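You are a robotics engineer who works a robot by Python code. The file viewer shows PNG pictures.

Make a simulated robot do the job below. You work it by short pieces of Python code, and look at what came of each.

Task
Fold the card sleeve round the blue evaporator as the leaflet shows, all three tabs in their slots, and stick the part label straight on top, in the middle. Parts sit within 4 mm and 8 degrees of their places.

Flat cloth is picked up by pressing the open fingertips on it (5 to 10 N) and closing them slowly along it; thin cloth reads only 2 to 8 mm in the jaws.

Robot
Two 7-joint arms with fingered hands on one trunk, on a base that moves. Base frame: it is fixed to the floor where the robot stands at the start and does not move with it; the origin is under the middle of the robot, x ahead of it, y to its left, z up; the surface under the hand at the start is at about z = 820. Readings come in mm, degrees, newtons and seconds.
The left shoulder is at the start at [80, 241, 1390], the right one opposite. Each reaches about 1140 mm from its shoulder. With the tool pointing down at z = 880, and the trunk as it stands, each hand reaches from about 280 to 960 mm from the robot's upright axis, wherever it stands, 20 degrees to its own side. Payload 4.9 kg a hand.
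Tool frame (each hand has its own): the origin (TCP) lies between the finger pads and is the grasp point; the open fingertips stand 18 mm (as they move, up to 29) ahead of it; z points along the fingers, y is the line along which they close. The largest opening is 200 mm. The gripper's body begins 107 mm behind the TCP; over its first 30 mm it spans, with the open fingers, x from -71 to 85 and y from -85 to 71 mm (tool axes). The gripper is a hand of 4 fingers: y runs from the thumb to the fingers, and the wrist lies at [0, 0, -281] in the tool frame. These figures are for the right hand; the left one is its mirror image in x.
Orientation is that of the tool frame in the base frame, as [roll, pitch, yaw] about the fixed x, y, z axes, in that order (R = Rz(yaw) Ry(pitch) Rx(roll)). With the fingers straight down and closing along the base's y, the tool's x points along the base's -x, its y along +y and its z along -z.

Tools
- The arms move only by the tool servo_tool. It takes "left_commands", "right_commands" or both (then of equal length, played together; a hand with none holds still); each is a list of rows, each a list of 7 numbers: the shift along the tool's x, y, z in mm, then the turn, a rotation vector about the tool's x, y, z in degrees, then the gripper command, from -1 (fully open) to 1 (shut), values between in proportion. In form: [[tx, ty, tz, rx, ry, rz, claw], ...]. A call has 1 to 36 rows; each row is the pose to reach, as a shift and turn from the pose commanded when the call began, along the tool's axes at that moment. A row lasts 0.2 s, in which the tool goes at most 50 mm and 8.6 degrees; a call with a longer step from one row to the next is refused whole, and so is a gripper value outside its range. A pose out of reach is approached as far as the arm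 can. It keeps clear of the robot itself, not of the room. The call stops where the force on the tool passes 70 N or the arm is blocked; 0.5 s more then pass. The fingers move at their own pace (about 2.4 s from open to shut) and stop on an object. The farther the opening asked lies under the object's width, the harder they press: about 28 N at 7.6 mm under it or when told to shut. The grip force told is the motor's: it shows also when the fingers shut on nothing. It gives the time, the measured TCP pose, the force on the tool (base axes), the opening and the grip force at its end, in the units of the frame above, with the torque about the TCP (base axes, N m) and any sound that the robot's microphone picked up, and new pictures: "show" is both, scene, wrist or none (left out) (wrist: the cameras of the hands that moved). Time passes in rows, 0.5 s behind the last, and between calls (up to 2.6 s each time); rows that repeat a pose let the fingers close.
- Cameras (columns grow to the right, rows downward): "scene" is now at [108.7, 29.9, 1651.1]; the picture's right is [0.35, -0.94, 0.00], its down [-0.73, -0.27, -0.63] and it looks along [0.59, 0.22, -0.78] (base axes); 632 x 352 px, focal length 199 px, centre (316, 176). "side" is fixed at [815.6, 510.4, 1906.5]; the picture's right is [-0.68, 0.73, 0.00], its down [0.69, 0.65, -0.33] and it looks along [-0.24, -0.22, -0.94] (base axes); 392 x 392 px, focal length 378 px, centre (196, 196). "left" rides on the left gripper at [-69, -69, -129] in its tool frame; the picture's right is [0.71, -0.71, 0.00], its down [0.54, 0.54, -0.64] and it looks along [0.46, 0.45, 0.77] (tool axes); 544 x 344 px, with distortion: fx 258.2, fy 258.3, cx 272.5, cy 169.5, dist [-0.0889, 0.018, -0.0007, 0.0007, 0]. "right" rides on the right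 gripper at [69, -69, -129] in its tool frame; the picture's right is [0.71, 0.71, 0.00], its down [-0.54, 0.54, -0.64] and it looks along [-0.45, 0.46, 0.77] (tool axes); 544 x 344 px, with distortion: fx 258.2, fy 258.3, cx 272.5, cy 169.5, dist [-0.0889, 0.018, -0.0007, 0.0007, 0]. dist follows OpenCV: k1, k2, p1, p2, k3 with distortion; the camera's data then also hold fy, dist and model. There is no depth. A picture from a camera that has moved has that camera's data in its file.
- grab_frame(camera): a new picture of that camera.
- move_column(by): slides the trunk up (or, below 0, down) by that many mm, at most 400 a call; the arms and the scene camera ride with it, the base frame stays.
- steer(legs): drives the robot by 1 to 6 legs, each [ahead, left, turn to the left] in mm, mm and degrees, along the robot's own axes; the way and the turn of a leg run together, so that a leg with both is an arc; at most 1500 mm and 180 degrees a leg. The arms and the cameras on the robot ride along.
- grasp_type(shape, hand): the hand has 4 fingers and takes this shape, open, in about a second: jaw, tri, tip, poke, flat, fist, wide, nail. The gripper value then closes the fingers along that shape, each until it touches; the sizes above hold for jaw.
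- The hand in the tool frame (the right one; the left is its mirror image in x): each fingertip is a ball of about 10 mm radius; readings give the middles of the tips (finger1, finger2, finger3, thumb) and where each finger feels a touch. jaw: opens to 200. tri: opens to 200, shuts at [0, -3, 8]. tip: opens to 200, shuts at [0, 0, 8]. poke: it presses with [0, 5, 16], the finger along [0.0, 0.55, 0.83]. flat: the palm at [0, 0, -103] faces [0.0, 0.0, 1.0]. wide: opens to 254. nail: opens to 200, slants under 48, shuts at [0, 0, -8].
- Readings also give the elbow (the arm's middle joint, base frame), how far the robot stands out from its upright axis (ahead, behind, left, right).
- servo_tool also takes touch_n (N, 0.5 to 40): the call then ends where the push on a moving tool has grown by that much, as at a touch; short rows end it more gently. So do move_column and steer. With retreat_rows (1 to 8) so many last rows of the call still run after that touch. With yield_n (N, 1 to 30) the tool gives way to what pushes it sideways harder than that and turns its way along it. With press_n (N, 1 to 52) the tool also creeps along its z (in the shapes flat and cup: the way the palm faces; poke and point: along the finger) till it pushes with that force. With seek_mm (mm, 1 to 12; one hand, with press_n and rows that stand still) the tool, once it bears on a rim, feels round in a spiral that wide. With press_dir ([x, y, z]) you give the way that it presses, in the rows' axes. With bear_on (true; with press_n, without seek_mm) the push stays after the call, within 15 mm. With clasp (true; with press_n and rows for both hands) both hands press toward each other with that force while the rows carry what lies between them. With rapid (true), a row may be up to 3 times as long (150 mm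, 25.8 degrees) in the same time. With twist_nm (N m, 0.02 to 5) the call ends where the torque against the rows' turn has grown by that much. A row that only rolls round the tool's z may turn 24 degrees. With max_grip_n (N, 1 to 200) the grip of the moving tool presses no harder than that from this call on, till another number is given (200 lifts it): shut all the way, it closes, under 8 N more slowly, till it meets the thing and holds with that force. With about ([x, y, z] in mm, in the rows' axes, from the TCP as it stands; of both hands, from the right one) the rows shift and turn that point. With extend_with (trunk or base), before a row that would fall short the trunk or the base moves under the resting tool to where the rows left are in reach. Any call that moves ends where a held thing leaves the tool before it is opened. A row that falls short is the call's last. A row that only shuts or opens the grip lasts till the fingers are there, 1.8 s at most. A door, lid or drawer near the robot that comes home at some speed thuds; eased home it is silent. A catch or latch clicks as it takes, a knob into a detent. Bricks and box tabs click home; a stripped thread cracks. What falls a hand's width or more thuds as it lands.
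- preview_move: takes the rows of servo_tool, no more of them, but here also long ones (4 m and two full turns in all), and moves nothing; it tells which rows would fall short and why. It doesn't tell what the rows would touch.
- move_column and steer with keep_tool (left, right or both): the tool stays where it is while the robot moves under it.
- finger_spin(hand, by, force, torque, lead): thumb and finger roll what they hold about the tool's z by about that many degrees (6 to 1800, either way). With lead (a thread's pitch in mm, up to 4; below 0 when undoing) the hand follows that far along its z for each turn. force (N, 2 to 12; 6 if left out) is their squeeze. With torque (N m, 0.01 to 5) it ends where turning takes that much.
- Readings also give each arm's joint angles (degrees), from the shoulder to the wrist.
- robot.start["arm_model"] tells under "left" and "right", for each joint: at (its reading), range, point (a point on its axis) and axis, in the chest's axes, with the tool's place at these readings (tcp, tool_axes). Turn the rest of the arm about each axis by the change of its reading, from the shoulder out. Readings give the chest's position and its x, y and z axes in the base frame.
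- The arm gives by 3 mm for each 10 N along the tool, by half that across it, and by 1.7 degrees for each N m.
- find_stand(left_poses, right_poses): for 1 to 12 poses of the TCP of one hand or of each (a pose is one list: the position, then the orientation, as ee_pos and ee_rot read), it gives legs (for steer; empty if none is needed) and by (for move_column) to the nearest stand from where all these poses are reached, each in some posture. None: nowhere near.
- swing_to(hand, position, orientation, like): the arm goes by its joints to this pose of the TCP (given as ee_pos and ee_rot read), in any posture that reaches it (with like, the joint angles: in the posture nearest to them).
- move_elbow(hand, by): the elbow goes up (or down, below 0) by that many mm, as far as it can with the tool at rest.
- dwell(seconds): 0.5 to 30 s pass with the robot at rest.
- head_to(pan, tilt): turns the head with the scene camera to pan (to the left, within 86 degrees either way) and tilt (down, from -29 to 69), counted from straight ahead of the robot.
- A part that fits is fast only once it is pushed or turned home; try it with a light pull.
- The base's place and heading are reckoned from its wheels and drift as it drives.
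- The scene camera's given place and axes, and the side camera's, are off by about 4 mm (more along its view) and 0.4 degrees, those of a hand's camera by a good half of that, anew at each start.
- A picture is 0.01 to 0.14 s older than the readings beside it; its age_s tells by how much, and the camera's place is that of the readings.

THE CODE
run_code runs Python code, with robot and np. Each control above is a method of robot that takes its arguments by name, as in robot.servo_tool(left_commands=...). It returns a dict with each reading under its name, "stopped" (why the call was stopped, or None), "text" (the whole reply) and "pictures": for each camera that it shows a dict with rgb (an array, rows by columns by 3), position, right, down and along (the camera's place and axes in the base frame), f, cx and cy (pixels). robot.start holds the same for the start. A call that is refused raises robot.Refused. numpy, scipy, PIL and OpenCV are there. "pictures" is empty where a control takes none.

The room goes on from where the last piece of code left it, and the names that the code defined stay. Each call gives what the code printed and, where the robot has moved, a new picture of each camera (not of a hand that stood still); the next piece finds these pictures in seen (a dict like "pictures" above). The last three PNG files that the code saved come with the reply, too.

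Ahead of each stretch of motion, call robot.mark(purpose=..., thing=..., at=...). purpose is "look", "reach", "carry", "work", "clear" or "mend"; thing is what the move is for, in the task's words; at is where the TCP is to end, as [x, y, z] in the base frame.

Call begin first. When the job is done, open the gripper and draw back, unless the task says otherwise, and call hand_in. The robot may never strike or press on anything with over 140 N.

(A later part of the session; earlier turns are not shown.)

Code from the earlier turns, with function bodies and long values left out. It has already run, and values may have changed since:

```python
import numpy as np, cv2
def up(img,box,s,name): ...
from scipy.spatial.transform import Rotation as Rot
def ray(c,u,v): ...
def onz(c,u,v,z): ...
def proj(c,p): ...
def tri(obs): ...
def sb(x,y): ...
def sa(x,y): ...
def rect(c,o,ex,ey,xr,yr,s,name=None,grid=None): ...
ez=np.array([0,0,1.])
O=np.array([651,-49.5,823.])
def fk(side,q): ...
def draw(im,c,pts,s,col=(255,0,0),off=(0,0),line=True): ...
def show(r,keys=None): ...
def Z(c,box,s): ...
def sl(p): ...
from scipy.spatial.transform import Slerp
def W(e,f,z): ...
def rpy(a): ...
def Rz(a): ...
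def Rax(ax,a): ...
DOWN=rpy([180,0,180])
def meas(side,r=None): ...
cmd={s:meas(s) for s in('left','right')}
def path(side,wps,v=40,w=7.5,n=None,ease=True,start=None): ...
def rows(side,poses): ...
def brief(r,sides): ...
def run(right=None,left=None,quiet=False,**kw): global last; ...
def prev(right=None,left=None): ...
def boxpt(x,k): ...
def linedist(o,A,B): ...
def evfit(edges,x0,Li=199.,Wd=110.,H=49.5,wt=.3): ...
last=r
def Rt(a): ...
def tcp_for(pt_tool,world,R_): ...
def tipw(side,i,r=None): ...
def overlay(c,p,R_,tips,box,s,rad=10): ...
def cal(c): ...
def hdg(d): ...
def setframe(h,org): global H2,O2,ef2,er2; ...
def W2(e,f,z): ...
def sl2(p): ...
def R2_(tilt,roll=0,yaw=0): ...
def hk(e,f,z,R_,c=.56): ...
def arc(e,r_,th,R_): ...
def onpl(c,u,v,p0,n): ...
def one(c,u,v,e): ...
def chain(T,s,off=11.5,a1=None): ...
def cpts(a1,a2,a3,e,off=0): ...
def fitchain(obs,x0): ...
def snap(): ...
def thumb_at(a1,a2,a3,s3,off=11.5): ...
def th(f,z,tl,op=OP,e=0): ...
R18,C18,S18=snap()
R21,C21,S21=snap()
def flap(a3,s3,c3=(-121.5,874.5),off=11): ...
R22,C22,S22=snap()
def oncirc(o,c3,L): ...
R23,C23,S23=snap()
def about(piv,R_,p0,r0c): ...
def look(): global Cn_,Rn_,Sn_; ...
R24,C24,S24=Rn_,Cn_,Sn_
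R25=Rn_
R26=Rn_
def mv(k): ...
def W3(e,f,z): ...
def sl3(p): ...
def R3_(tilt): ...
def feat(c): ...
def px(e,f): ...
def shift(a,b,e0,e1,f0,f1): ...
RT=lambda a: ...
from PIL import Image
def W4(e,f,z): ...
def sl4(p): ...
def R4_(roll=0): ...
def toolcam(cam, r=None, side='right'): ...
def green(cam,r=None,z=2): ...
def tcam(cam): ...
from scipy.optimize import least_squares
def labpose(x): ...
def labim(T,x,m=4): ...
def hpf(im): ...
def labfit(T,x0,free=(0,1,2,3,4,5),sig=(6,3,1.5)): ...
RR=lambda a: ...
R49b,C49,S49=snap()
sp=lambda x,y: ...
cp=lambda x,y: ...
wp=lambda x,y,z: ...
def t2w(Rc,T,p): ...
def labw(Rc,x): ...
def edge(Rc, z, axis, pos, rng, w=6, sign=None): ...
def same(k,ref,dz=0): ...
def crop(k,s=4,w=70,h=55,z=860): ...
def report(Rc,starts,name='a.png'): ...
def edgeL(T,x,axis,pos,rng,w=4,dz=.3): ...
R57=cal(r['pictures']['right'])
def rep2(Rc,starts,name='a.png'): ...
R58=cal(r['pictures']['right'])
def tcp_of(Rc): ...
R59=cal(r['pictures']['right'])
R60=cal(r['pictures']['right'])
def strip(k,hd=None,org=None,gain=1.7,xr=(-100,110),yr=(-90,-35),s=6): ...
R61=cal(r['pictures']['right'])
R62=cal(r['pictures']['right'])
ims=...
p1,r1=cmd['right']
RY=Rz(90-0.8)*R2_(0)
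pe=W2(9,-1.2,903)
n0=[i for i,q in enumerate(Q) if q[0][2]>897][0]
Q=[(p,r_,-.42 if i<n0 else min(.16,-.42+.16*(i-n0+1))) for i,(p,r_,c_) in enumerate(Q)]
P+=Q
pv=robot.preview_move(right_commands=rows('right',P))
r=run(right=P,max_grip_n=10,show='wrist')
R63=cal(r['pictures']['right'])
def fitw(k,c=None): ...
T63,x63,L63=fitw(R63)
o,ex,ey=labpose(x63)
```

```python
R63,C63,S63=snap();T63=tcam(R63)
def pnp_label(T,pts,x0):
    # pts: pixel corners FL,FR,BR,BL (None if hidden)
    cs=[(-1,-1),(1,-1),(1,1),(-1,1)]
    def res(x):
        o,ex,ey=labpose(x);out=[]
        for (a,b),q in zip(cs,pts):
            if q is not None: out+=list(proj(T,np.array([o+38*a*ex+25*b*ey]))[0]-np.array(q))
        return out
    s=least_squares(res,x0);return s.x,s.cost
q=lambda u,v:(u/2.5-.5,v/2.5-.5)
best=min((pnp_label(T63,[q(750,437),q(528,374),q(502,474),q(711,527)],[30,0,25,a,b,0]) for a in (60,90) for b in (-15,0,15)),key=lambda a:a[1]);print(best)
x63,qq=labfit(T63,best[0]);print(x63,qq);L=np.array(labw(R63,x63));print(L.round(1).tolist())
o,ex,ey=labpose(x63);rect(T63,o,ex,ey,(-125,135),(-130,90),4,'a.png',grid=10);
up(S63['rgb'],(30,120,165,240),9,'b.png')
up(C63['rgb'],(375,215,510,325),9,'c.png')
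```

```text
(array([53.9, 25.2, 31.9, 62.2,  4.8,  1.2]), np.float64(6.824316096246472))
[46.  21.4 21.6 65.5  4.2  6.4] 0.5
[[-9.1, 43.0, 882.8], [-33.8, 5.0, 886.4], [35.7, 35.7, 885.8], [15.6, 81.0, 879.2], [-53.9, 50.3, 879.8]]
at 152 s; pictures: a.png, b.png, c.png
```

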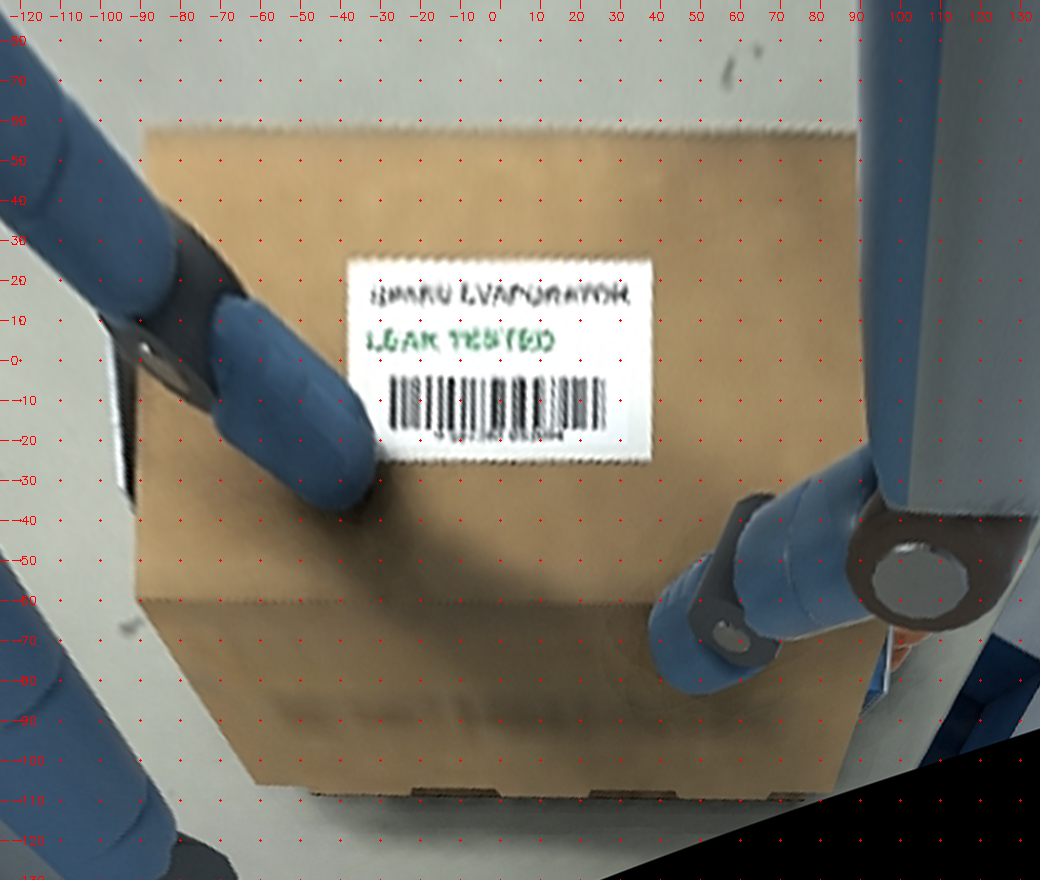

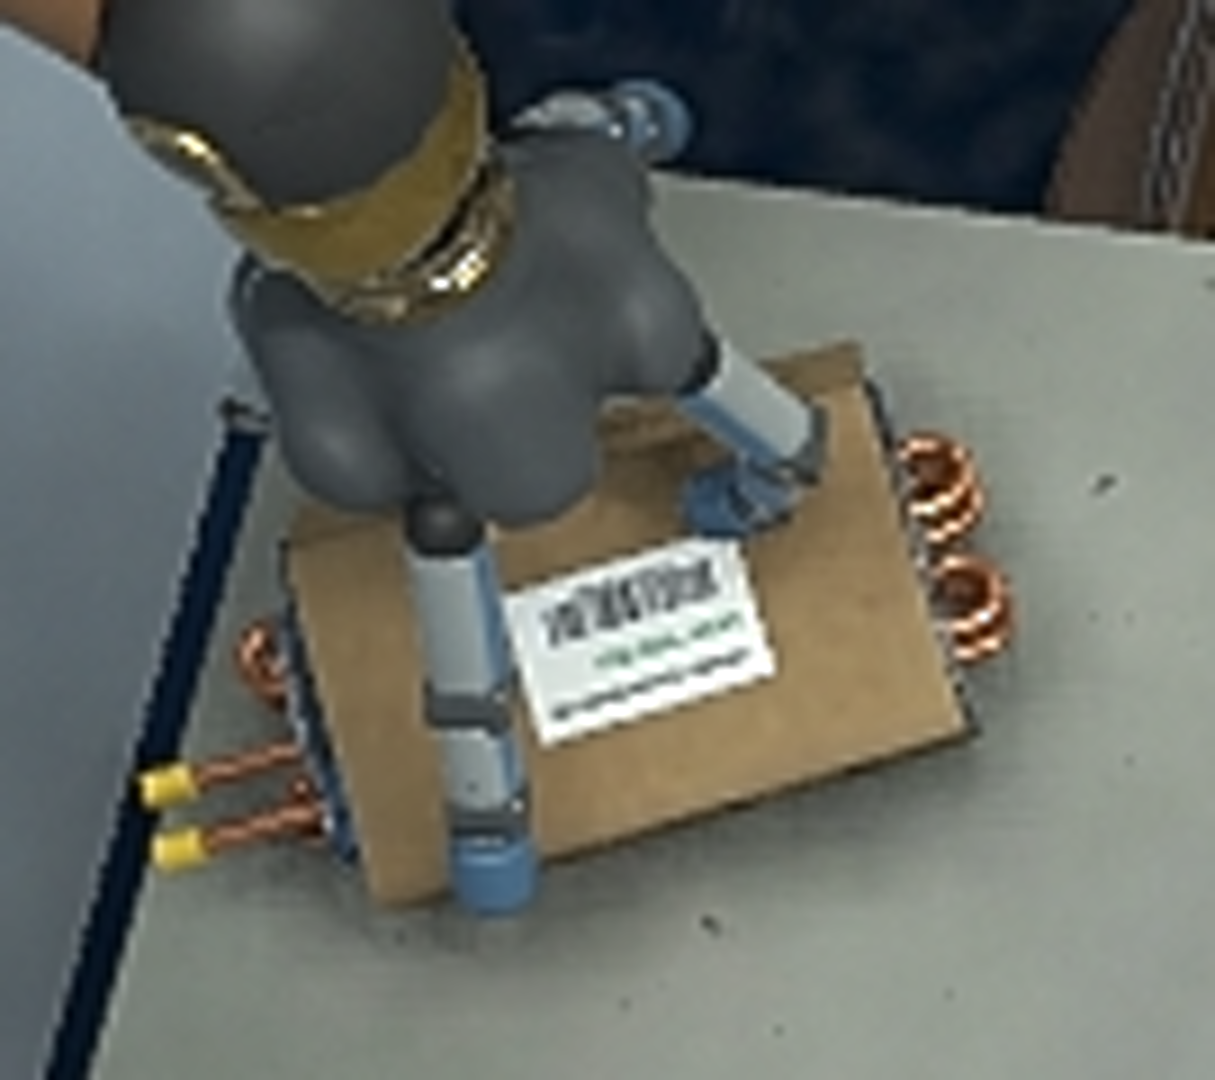

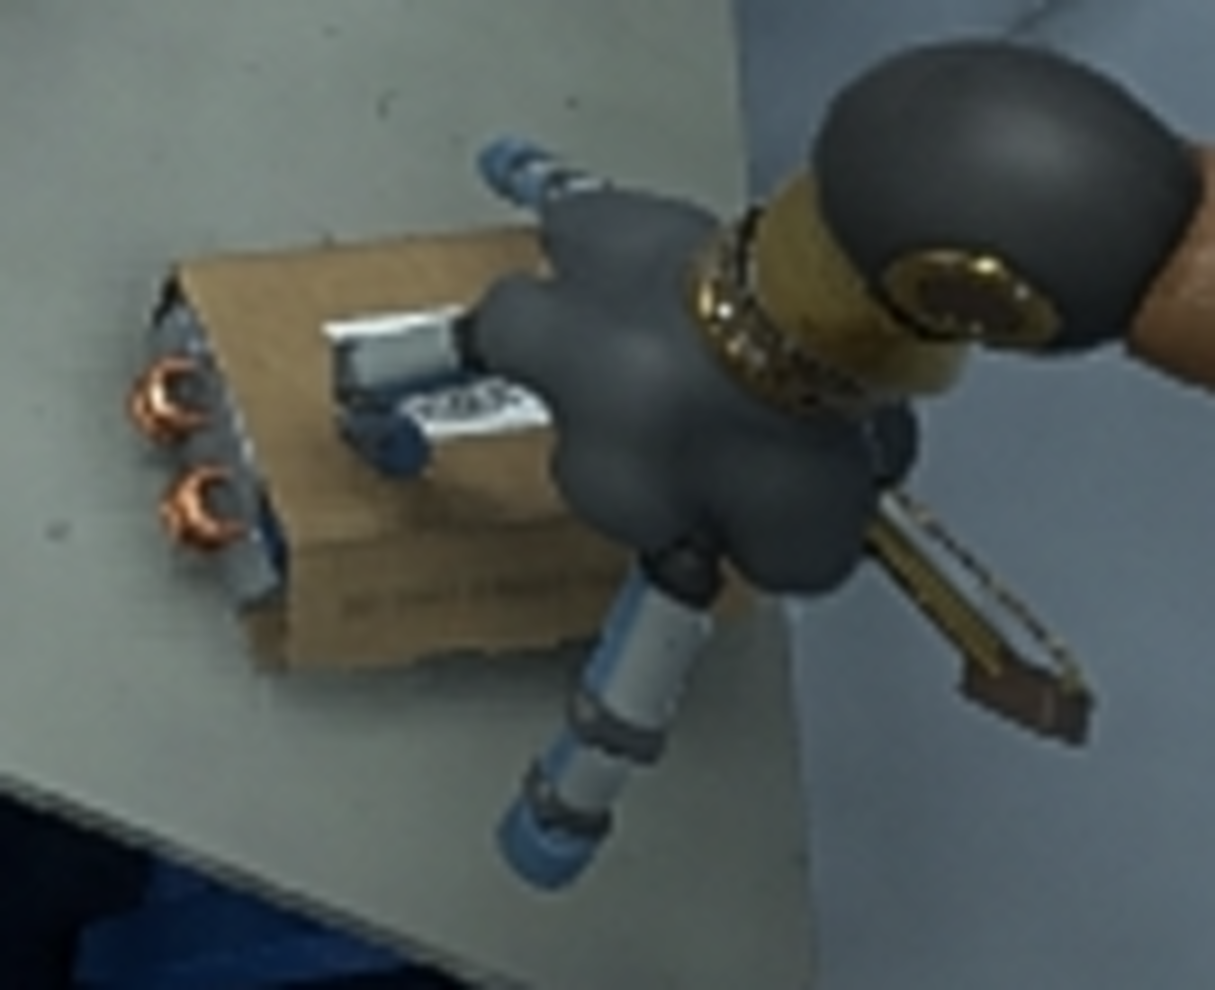

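```python
s_old=lambda x,y,z:onz(S49,35+x/10-.5,145+y/10-.5,z)
s_new=lambda x,y,z:onz(S63,30+x/9-.5,120+y/9-.5,z)
old=np.array([s_old(158,355,859),s_old(142,422,859),s_old(1100,340,850),s_old(1080,480,850)])
new=np.array([s_new(165,785,859),s_new(178,850,859),s_new(980,485,850),s_new(1010,605,850)])
print([sl2(p).round(1).tolist() for p in old]);print([sl2(p).round(1).tolist() for p in new])
A=old[:,:2]-old[:,:2].mean(0);B=new[:,:2]-new[:,:2].mean(0)
th=np.degrees(np.arctan2((A[:,0]*B[:,1]-A[:,1]*B[:,0]).sum(),(A*B).sum()));print('turn',th)
c_old=(s_old(375,125,877)+s_old(950,555,877))/2
c_new=np.r_[new[:,:2].mean(0),0]+Rz(th).apply(np.r_[c_old[:2]-old[:,:2].mean(0),0])
print('old centre',sl2(c_old),'new',sl2(c_new))
O5=W2(1.5,0.5,0)+(c_new-np.r_[c_old[:2],0]);O5[2]=0;H5=H2+th
def set5(O,H):
    global O5,H5,ef5,er5
    O5=np.array(O,float);H5=H;ef5=np.array([np.cos(np.radians(H)),np.sin(np.radians(H)),0]);er5=np.array([ef5[1],-ef5[0],0])
set5(O5,H5)
W5=lambda e,f,z:O5+e*er5+f*ef5+z*ez
def sl5(p): d=np.array(p)-O5;return np.round([d@er5,d@ef5,p[2]],1)
def R5_(tilt=0,yaw=0): return Rax(er5,tilt)*Rz(H5-90+yaw)*DOWN
print('frame5',sl2(O5),H5)
print('tips',[sl5(tipw('right',i)).tolist() for i in range(4)],'tcp',sl5(meas('right')[0]))
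o,ex,ey=labpose(x63)
for nm,(a,b) in {'label':(0,0),'FL':(-91,-60),'BL':(-91,59.4),'FR':(101,-60)}.items(): print(nm,sl5(t2w(R63,T63,o+a*ex+b*ey)))
for nm,(u,v) in {'flap L':(1005,260),'flap R':(380,8),'hinge L':(982,418),'back L':(793,595)}.items():
    e_=-96 if 'L' in nm else 96
    oo,d=ray(R63,u/2.5-.5,v/2.5-.5);t=(e_-(oo-O5)@er5)/(d@er5);print(nm,sl5(oo+t*d))
for u,v in ((578,67),(686,113),(783,149),(878,192)): print('lip edge',sl5(onz(R63,u/2.5-.5,v/2.5-.5,821)))
im=R63['rgb'][10:170,150:410];g_=cv2.resize(im,None,fx=5,fy=5,interpolation=cv2.INTER_CUBIC).astype(float).mean(2)
Image.fromarray(np.clip(128+8*(g_-cv2.GaussianBlur(g_,(0,0),25)),0,255).astype(np.uint8)).rotate(200,expand=False).save('a.png')
im=R21['rgb'];Image.fromarray(cv2.resize(np.vstack([R21['rgb'],R22['rgb']]),None,fx=1.8,fy=1.8,interpolation=cv2.INTER_CUBIC)).save('b.png')
# earlier folding poses, in the pack's frame of that time
p26,M26=tcp_of(R26);ey_=M26[:,1].copy();ey_[2]=0;ey_/=np.linalg.norm(ey_);ex_=np.array([ey_[1],-ey_[0],0])
for nm,k in (('21',R21),('22',R22),('23',R23),('24',R24),('25',R25),('26',R26)):
    p,M=tcp_of(k);print(nm,np.round([(p-p26)@ex_,(p-p26)@ey_,p[2]],1),'tilt',round(np.degrees(np.arcsin(M[2,1])),1))
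```

```text
[[147.3, 14.3, 859.0], [147.3, 35.7, 859.0], [-129.2, -21.3, 850.0], [-129.7, 23.5, 850.0]]
[[135.8, 96.9, 859.0], [126.7, 118.0, 859.0], [-108.5, -36.0, 850.0], [-124.7, 5.6, 850.0]]
turn 21.379976145229183
old centre [ -4.8   0.4 877. ] new [-0.8 29.4  0. ]
frame5 [ 5.5 29.5  0. ] 58.87997614522918
tips [[-53.1, -146.9, 902.8], [-44.7, -15.6, 900.2], [44.0, 90.7, 904.6], [39.5, -50.8, 898.0]] tcp [ -6.1 -32.  904.8]
label [ -8.6  17.9 882.8]
FL [-96.9 -45.4 891.4]
BL [-102.1   72.8  875.7]
FR [ 94.9 -37.1 889.9]
flap L [-96.  -79.9 852.1]
flap R [ 96.  -72.2 844. ]
hinge L [-96. -46. 892.]
back L [-96.   64.4 881. ]
lip edge [ 44.8 -72.5 821. ]
lip edge [  9.4 -72.7 821. ]
lip edge [-23.9 -74.8 821. ]
lip edge [-60.3 -75.2 821. ]
21 [  0.9   6.3 904.6] tilt 0.9
22 [  1.5  -7.  866.3] tilt 2.1
23 [  0.8   0.2 869.2] tilt 2.3
24 [  0.5  -1.1 863.2] tilt 8.1
25 [  2.3   0.3 866.5] tilt 4.9
26 [  0.    0.  861.9] tilt 8.7
at 152 s; pictures: a.png, b.png
```

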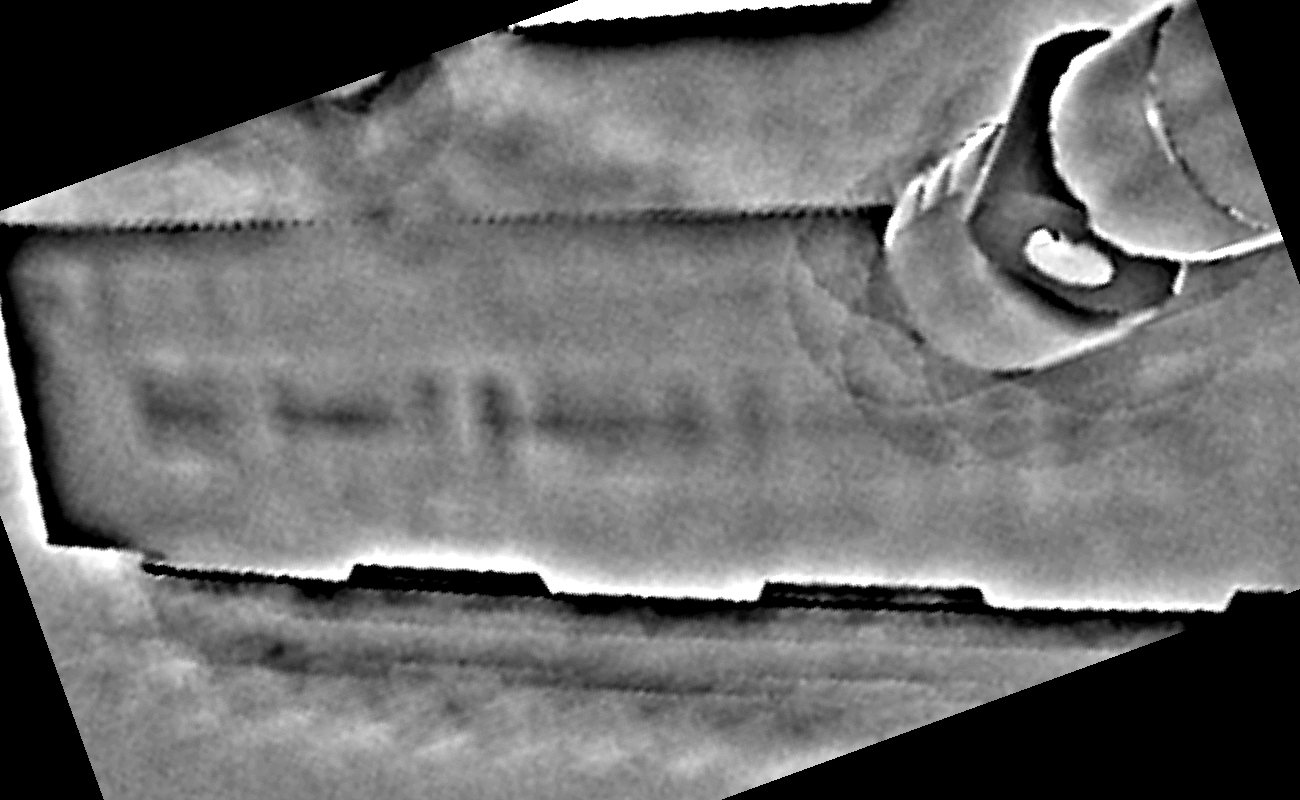

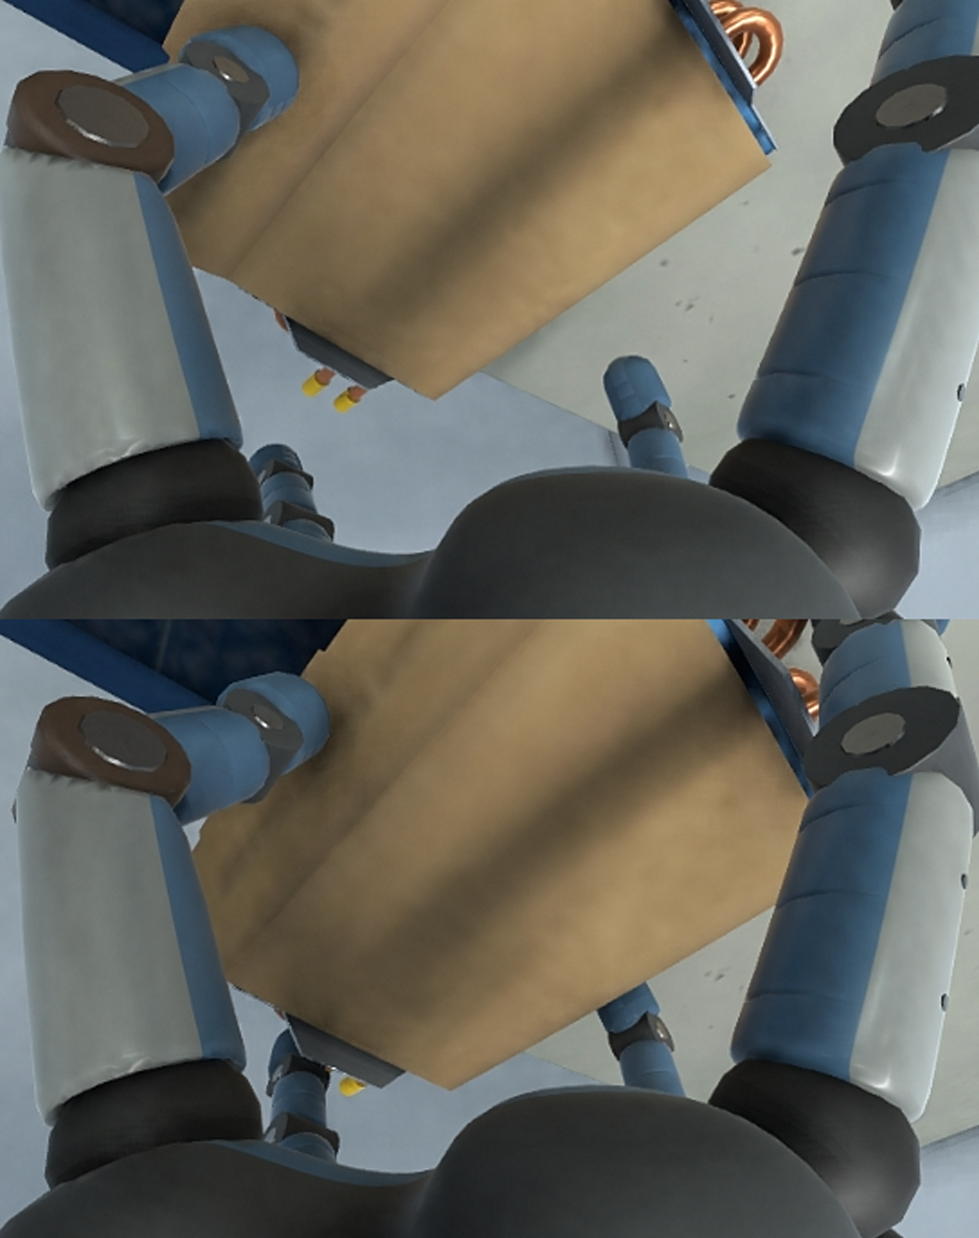

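```python
set5(W5(-1,0,0),H5+2.0)
print('pack now in first frame',sl(O5),H5,'O',O)
print('tips',[sl5(tipw('right',i)).tolist() for i in range(4)])
p1,r1=cmd['right'];th0=p1+r1.apply(last['right_fingertips'][3])
def handat(th,R_,op): return th-R_.apply([0,-(op/2+10),7.7])
R_end=R5_(7)
Rs=Slerp([0,1],Rot.concatenate([r1,Rax(ef2,5)*r1]))
P=[]
# first: finger up off the top (tilt about the thumb), then the turn
for a in (.5,1): R_=Rs(a);P.append((handat(th0-1.5*a*ez,R_,80),R_,.16))
Rs=Slerp([0,1],Rot.concatenate([P[-1][1],R_end]));th1=W5(6,-61,891);tha=th0-1.5*ez
for a in (.06,.17,.29,.41,.53,.65,.77,.88,.96,1):
    R_=Rs(a);op=84+76*a;P.append((handat(tha+(th1-tha)*a,R_,op-4*(1-a)),R_,1-op/100))
for p,R_,c_ in P:
    op=100*(1-c_);print(sl5(p).round(0).tolist(),'thumb',sl5(p+R_.apply([0,-op/2-10,7.7])).round(0).tolist(),'f2',sl5(p+R_.apply([0,op/2+10,7.7])).round(0).tolist(),'f1',sl5(p+R_.apply([135,0,-3])).round(0).tolist(),'f3',sl5(p+R_.apply([-135,0,-3])).round(0).tolist())
pv=robot.preview_move(right_commands=rows('right',P));print(pv['text'][:300])
```

```text
pack now in first frame [ -1.5 117.1   0. ] 60.87997614522918 O [651.  -49.5 823. ]
tips [[-57.2, -145.0, 902.8], [-44.2, -14.0, 900.2], [48.1, 89.1, 904.6], [38.7, -52.2, 898.0]]
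[-8.0, -30.0, 905.0] thumb [39.0, -51.0, 896.0] f2 [-56.0, -8.0, 900.0] f1 [-63.0, -153.0, 908.0] f3 [47.0, 94.0, 908.0]
[-8.0, -30.0, 907.0] thumb [39.0, -51.0, 895.0] f2 [-56.0, -8.0, 904.0] f1 [-63.0, -153.0, 910.0] f3 [48.0, 93.0, 910.0]
[-10.0, -26.0, 907.0] thumb [37.0, -51.0, 894.0] f2 [-58.0, -0.0, 904.0] f1 [-74.0, -146.0, 910.0] f3 [54.0, 93.0, 910.0]
[-14.0, -20.0, 907.0] thumb [33.0, -53.0, 894.0] f2 [-62.0, 15.0, 905.0] f1 [-92.0, -130.0, 910.0] f3 [65.0, 90.0, 910.0]
[-16.0, -12.0, 907.0] thumb [29.0, -54.0, 894.0] f2 [-62.0, 32.0, 906.0] f1 [-108.0, -110.0, 910.0] f3 [77.0, 86.0, 911.0]
[-17.0, -4.0, 908.0] thumb [25.0, -55.0, 893.0] f2 [-59.0, 49.0, 907.0] f1 [-122.0, -88.0, 910.0] f3 [89.0, 81.0, 911.0]
[-15.0, 4.0, 908.0] thumb [21.0, -57.0, 893.0] f2 [-53.0, 66.0, 908.0] f1 [-131.0, -66.0, 910.0] f3 [100.0, 73.0, 912.0]
[-12.0, 12.0, 908.0] thumb [17.0, -58.0, 892.0] f2 [-43.0, 82.0, 909.0] f1 [-136.0, -42.0, 911.0] f3 [112.0, 64.0, 912.0]
[-8.0, 18.0, 909.0] thumb [13.0, -59.0, 892.0] f2 [-29.0, 97.0, 910.0] f1 [-138.0, -17.0, 911.0] f3 [123.0, 53.0, 912.0]
[-2.0, 23.0, 909.0] thumb [10.0, -60.0, 891.0] f2 [-14.0, 108.0, 912.0] f1 [-136.0, 4.0, 912.0] f3 [132.0, 41.0, 912.0]
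[3.0, 26.0, 910.0] thumb [7.0, -61.0, 891.0] f2 [-1.0, 115.0, 912.0] f1 [-132.0, 20.0, 912.0] f3 [138.0, 32.0, 912.0]
[6.0, 27.0, 910.0] thumb [6.0, -61.0, 891.0] f2 [6.0, 118.0, 913.0] f1 [-129.0, 27.0, 913.0] f3 [141.0, 27.0, 913.0]
every row is in reach
right fingertips at the last pose, as now bent (base frame): [[645.0, 114.0, 907.0], [774.0, 90.0, 909.0], [868.0, -11.0, 910.0], [729.0, 11.0, 896.0]]
at 152 s; pictures: scene, side
```

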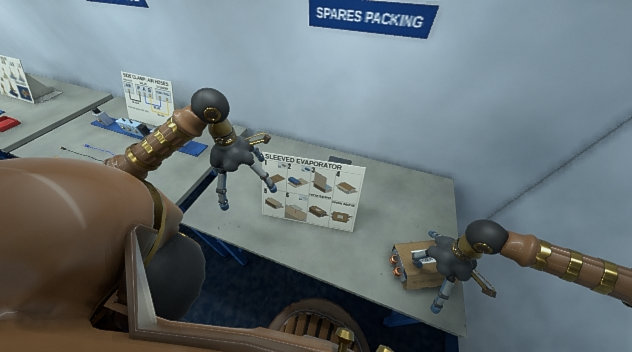

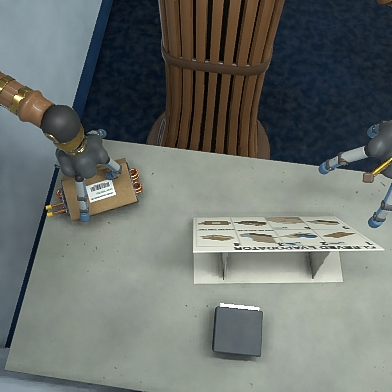

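```python
R_end=R5_(8)
Rs=Slerp([0,1],Rot.concatenate([r1,Rax(ef2,7)*r1]))
P=[]
for a in (.5,1): R_=Rs(a);P.append((handat(th0-1.5*a*ez,R_,80),R_,.16))
Rs=Slerp([0,1],Rot.concatenate([P[-1][1],R_end]));th1=W5(5,-61,885)
for a in (.06,.17,.29,.41,.53,.65,.77,.88,.96,1):
    R_=Rs(a);op=84+76*a;P.append((handat(tha+(th1-tha)*a,R_,op-4*(1-a)),R_,1-op/100))
robot.mark(purpose='mend',thing='card sleeve',at=[float(x) for x in P[-1][0]])
r=run(right=P,max_grip_n=15,show='wrist')
R64=cal(r['pictures']['right'])
print([sl5(tipw('right',i)).round(1).tolist() for i in range(4)])
F=np.array(r['right_wrist_force']);print(F@er5,F@ef5,F[2])
Image.fromarray(R64['rgb']).resize((1360,860),Image.LANCZOS).save('r.png')
```

```text
t 155.4 stopped: None
right pos [751.5  53.1 904.6] sl [ -4.  143.6 904.6] rot [172.3, -0.3, 151.0] F(r,f,z) [ 0.6 -0.8  0.1] M [-0.04, -0.02, 0.02] open 160.2 grip 0.0
   tips [[146.1, 0.0, -13.1], [0.2, 89.1, 8.0], [-146.5, 0.1, -13.7], [0.3, -94.7, 8.2]] q [75.2, 72.2, -113.5, 132.1, 56.7, -79.1, 35.8] elbow [738.8, -394.3, 1235.6]
   | right_touch: [-, -, -, [0.6, -88.1, 13.5]]
   | right joints allow a turn about the tool's z of: [170.0, -240.0]
[[-140.7, 24.0, 918.3], [5.0, 115.4, 908.6], [151.9, 24.6, 917.4], [5.1, -66.7, 883.8]]
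0.39928049813922345 -0.9222662759776558 0.1
at 155 s; pictures: scene, right, side, r.png
```

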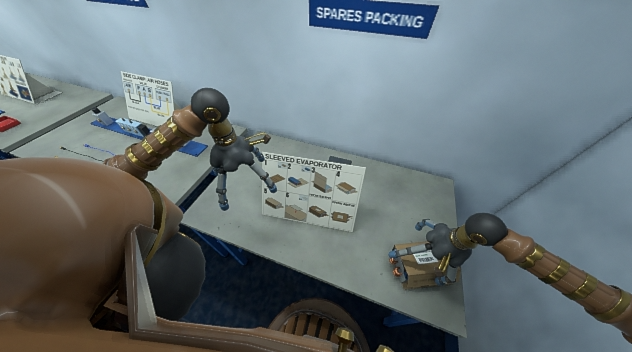

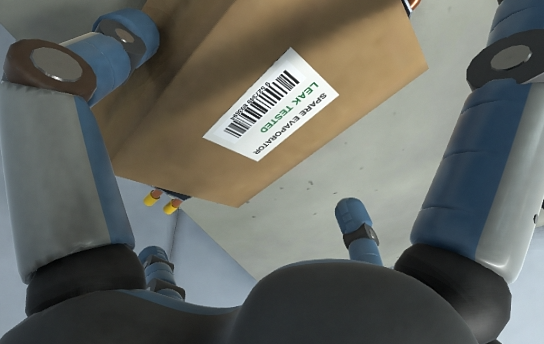

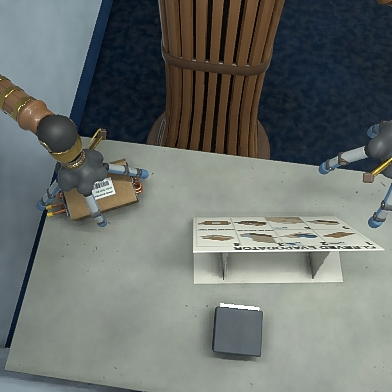

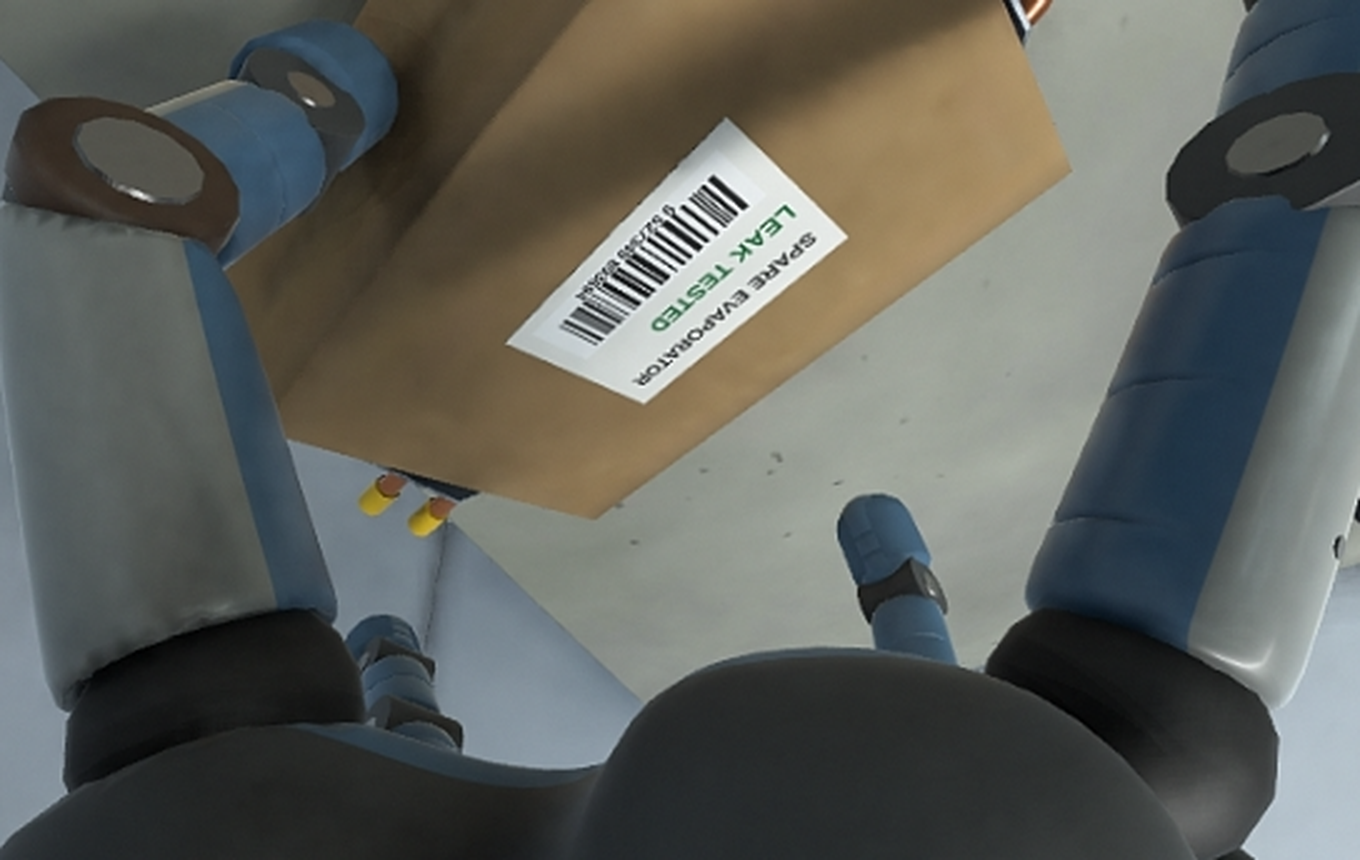

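```python
R64,C64,S64=snap();T64=tcam(R64)
def fitpts(k,pts,x0):
    T=tcam(k);b=pnp_label(T,[None if p is None else q(*p) for p in pts],x0);x,qq=labfit(T,b[0]);print('fit',x.tolist(),qq)
    o,ex,ey=labpose(x)
    for nm,(a,b) in {'label':(0,0),'FL':(-91,-60),'FR':(101,-60),'BL':(-91,59.4),'BR':(101,59.4)}.items(): print(nm,sl5(t2w(k,T,o+a*ex+b*ey)))
    return T,x
T64,x64=fitpts(R64,[(726,117),(507,343),(645,404),(848,237)],[-10,0,15,0,0,20])
a=rect(S63,W5(0,0,855),er5,ef5,(-150,180),(-110,110),3,grid=20);b=rect(S64,W5(0,0,855),er5,ef5,(-150,180),(-110,110),3,grid=20)
Image.fromarray(np.vstack([a,b])).save('a.png')
a=rect(C63,W5(0,0,821),er5,ef5,(-150,180),(-110,110),3,grid=20);b=rect(C64,W5(0,0,821),er5,ef5,(-150,180),(-110,110),3,grid=20)
Image.fromarray(np.vstack([a,b])).save('b.png')
print('caps',sl5(onz(R64,*q(378,497),859)),sl5(onz(R64,*q(428,518),859)))
```

```text
fit [-11.66, -9.26, 14.49, -0.15, 0.42, 22.29] 0.3
label [ -5.5  19.5 890.4]
FL [-96.  -39.1 906.5]
FR [ 96.  -38.  904.3]
BL [-97.   76.4 876.5]
BR [ 95.   77.6 874.3]
caps [154.7  10.2 859. ] [154.5  32.3 859. ]
at 156 s; pictures: a.png, b.png
```

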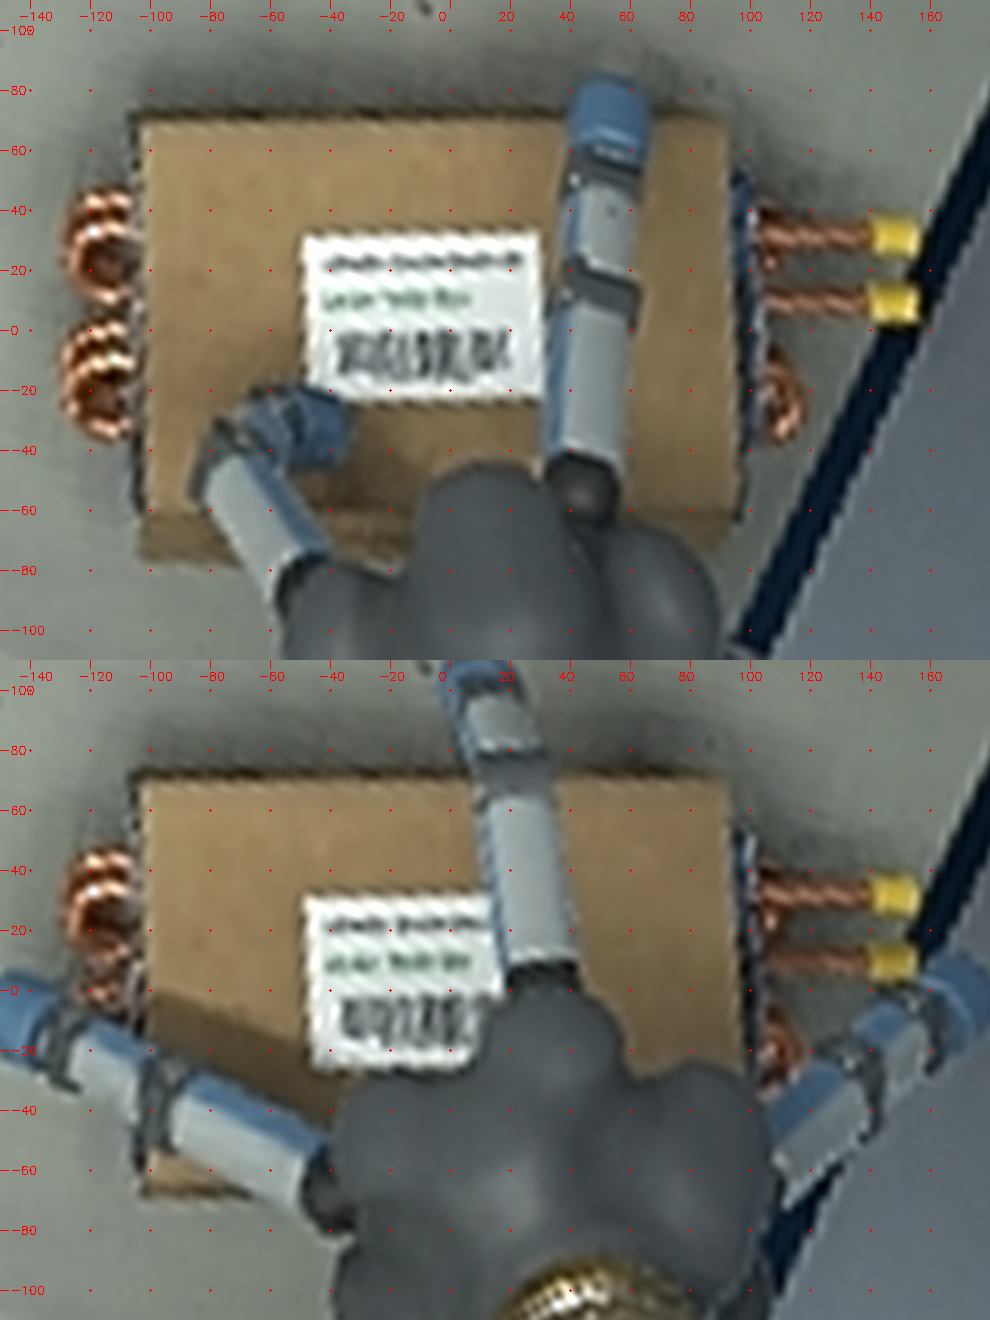

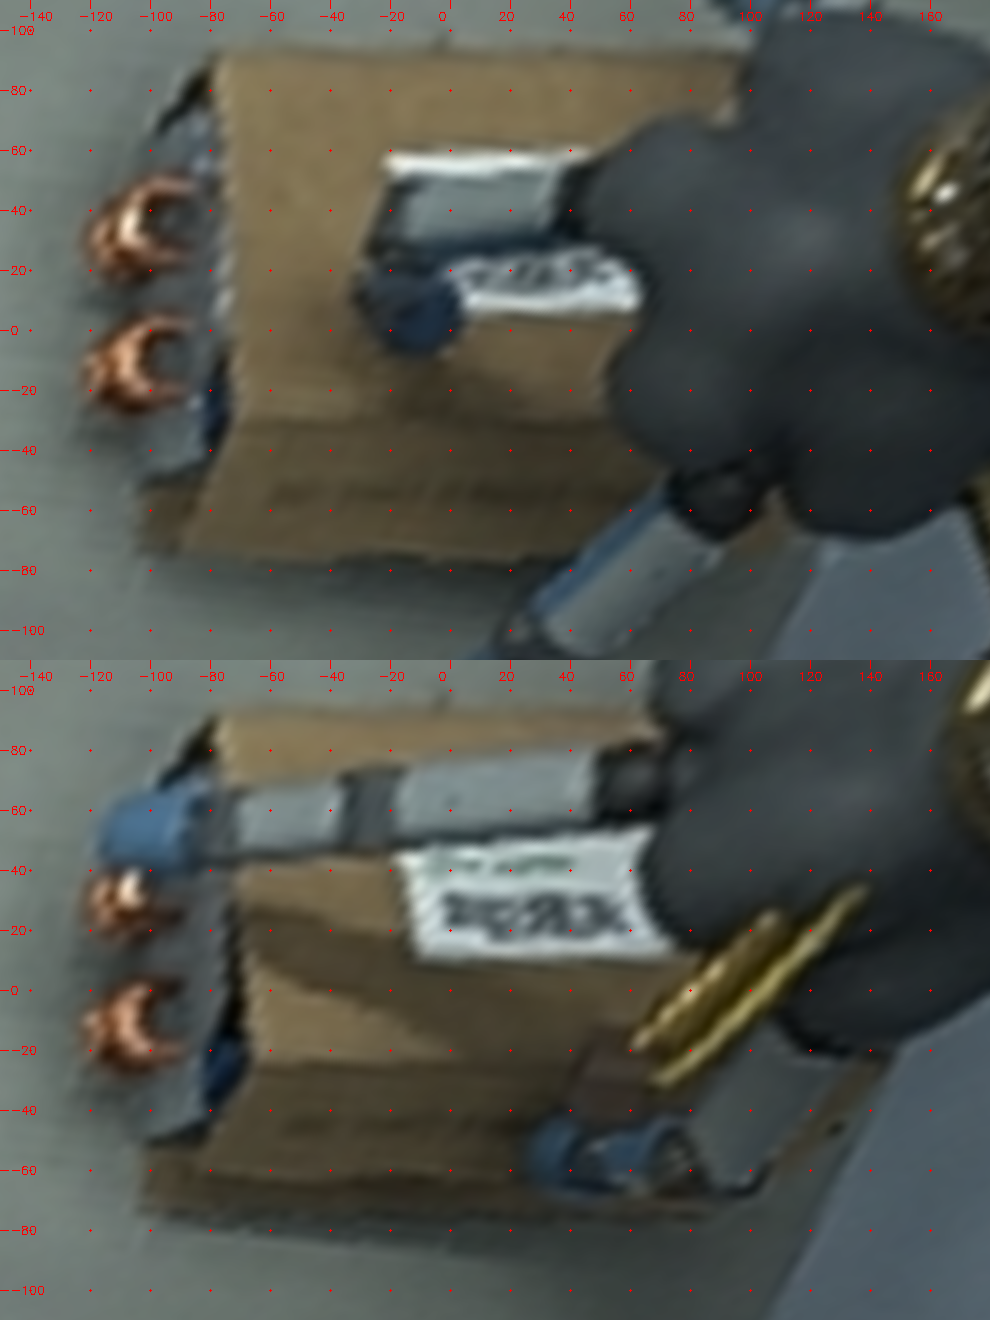

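```python
def pinch5(e,th,f2):
    th=np.array(th,float);f2=np.array(f2,float);d=f2-th;op=np.linalg.norm(d)-20;tilt=np.degrees(np.arctan2(d[1],d[0]))
    R_=R5_(tilt);m=(th+f2)/2
    return (W5(e,m[0],m[1])-R_.apply([0,0,7.8]),R_,1-op/100)
P=[pinch5(*a) for a in ((4,(-67,881),(110,904)),(3,(-71,874),(101,891)),(2,(-74,868),(93,878)),(1,(-77,862),(86,870)),(.5,(-80,856),(80,867)),(0,(-81,851.5),(75,866)),(0,(-79,848),(72,865.3)),(0,(-76,845.5),(70.5,865)))]
for p,R_,c_ in P: print(sl5(p).tolist(),round(c_,3))
robot.mark(purpose='work',thing='card sleeve',at=[float(x) for x in P[-1][0]])
r=run(right=P,max_grip_n=8,show='wrist')
R65=cal(r['pictures']['right'])
print([sl5(tipw('right',i)).round(1).tolist() for i in range(4)])
F=np.array(r['right_wrist_force']);print(F@er5,F@ef5,F[2])
Image.fromarray(R65['rgb']).resize((1360,860),Image.LANCZOS).save('r.png')
def fit5(k,c=None):
    T=tcam(k);p,M=tcp_of(k);c=W5(-5,-.7,877.7) if c is None else c
    c0=M.T@(c-p);Rl=Rot.from_matrix(np.array([M.T@(-er5),M.T@ef5,M.T@(-ez)]).T).as_rotvec(degrees=True)
    x,qq=labfit(T,[-c0[0],c0[1],c0[2],Rl[2],Rl[1],Rl[0]],sig=(10,6,3,1.5));print('fit',qq,x.tolist());o,ex,ey=labpose(x)
    for nm,(a,b) in {'label':(0,0),'FL':(-91,-60),'FR':(101,-60),'BL':(-91,59.4),'BR':(101,59.4)}.items(): print(nm,sl5(t2w(k,T,o+a*ex+b*ey)).tolist(),end=' ')
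    print();return T,x
T65,x65=fit5(R65)
strip5=lambda k:cv2.convertScaleAbs(rect(k,W5(0,0,820.8),er5,ef5,(-100,110),(-90,-35),6,grid=10),alpha=1.7)
Image.fromarray(strip5(R65)).save('a.png')
```

```text
[4.0, 20.5, 900.2] -0.585
[3.0, 14.2, 890.3] -0.528
[2.0, 9.0, 880.8] -0.473
[1.0, 4.1, 873.8] -0.432
[0.5, -0.5, 869.3] -0.404
[0.0, -3.7, 866.5] -0.367
[0.0, -4.4, 864.4] -0.32
[-0.0, -3.8, 863.0] -0.278
t 157.9 stopped: None
right pos [732.1  28.4 864.5] sl [  0.3 112.5 864.5] rot [172.5, -0.2, 150.9] F(r,f,z) [-0.6  0.6  0.9] M [0.01, -0.03, -0.04] open 125.0 grip 0.9
   tips [[128.8, 1.1, -0.2], [-0.1, 71.2, 8.1], [-129.2, -1.0, 0.2], [0.0, -72.9, 8.0]] q [78.8, 70.8, -120.5, 132.2, 51.0, -76.1, 35.5] elbow [717.7, -413.2, 1222.7]
   | right_touch: [-, [0.0, 64.1, 6.7], -, [1.0, -64.1, 9.6]]
   | right joints allow a turn about the tool's z of: [170.0, -240.0]
[[-128.4, -4.0, 865.3], [0.5, 66.7, 865.8], [129.6, -5.9, 863.7], [0.4, -76.2, 847.1]]
-0.3893125748411794 0.6988817632980067 0.9
fit 0.27 [-7.04, 6.09, -17.73, -0.37, 0.27, 13.02]
label [-6.6, -2.1, 883.4] FL [-97.3, -62.3, 890.0] FR [94.7, -61.4, 888.5] BL [-98.0, 56.5, 878.3] BR [94.0, 57.5, 876.8]
at 158 s; pictures: scene, right, side, r.png, a.png
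```

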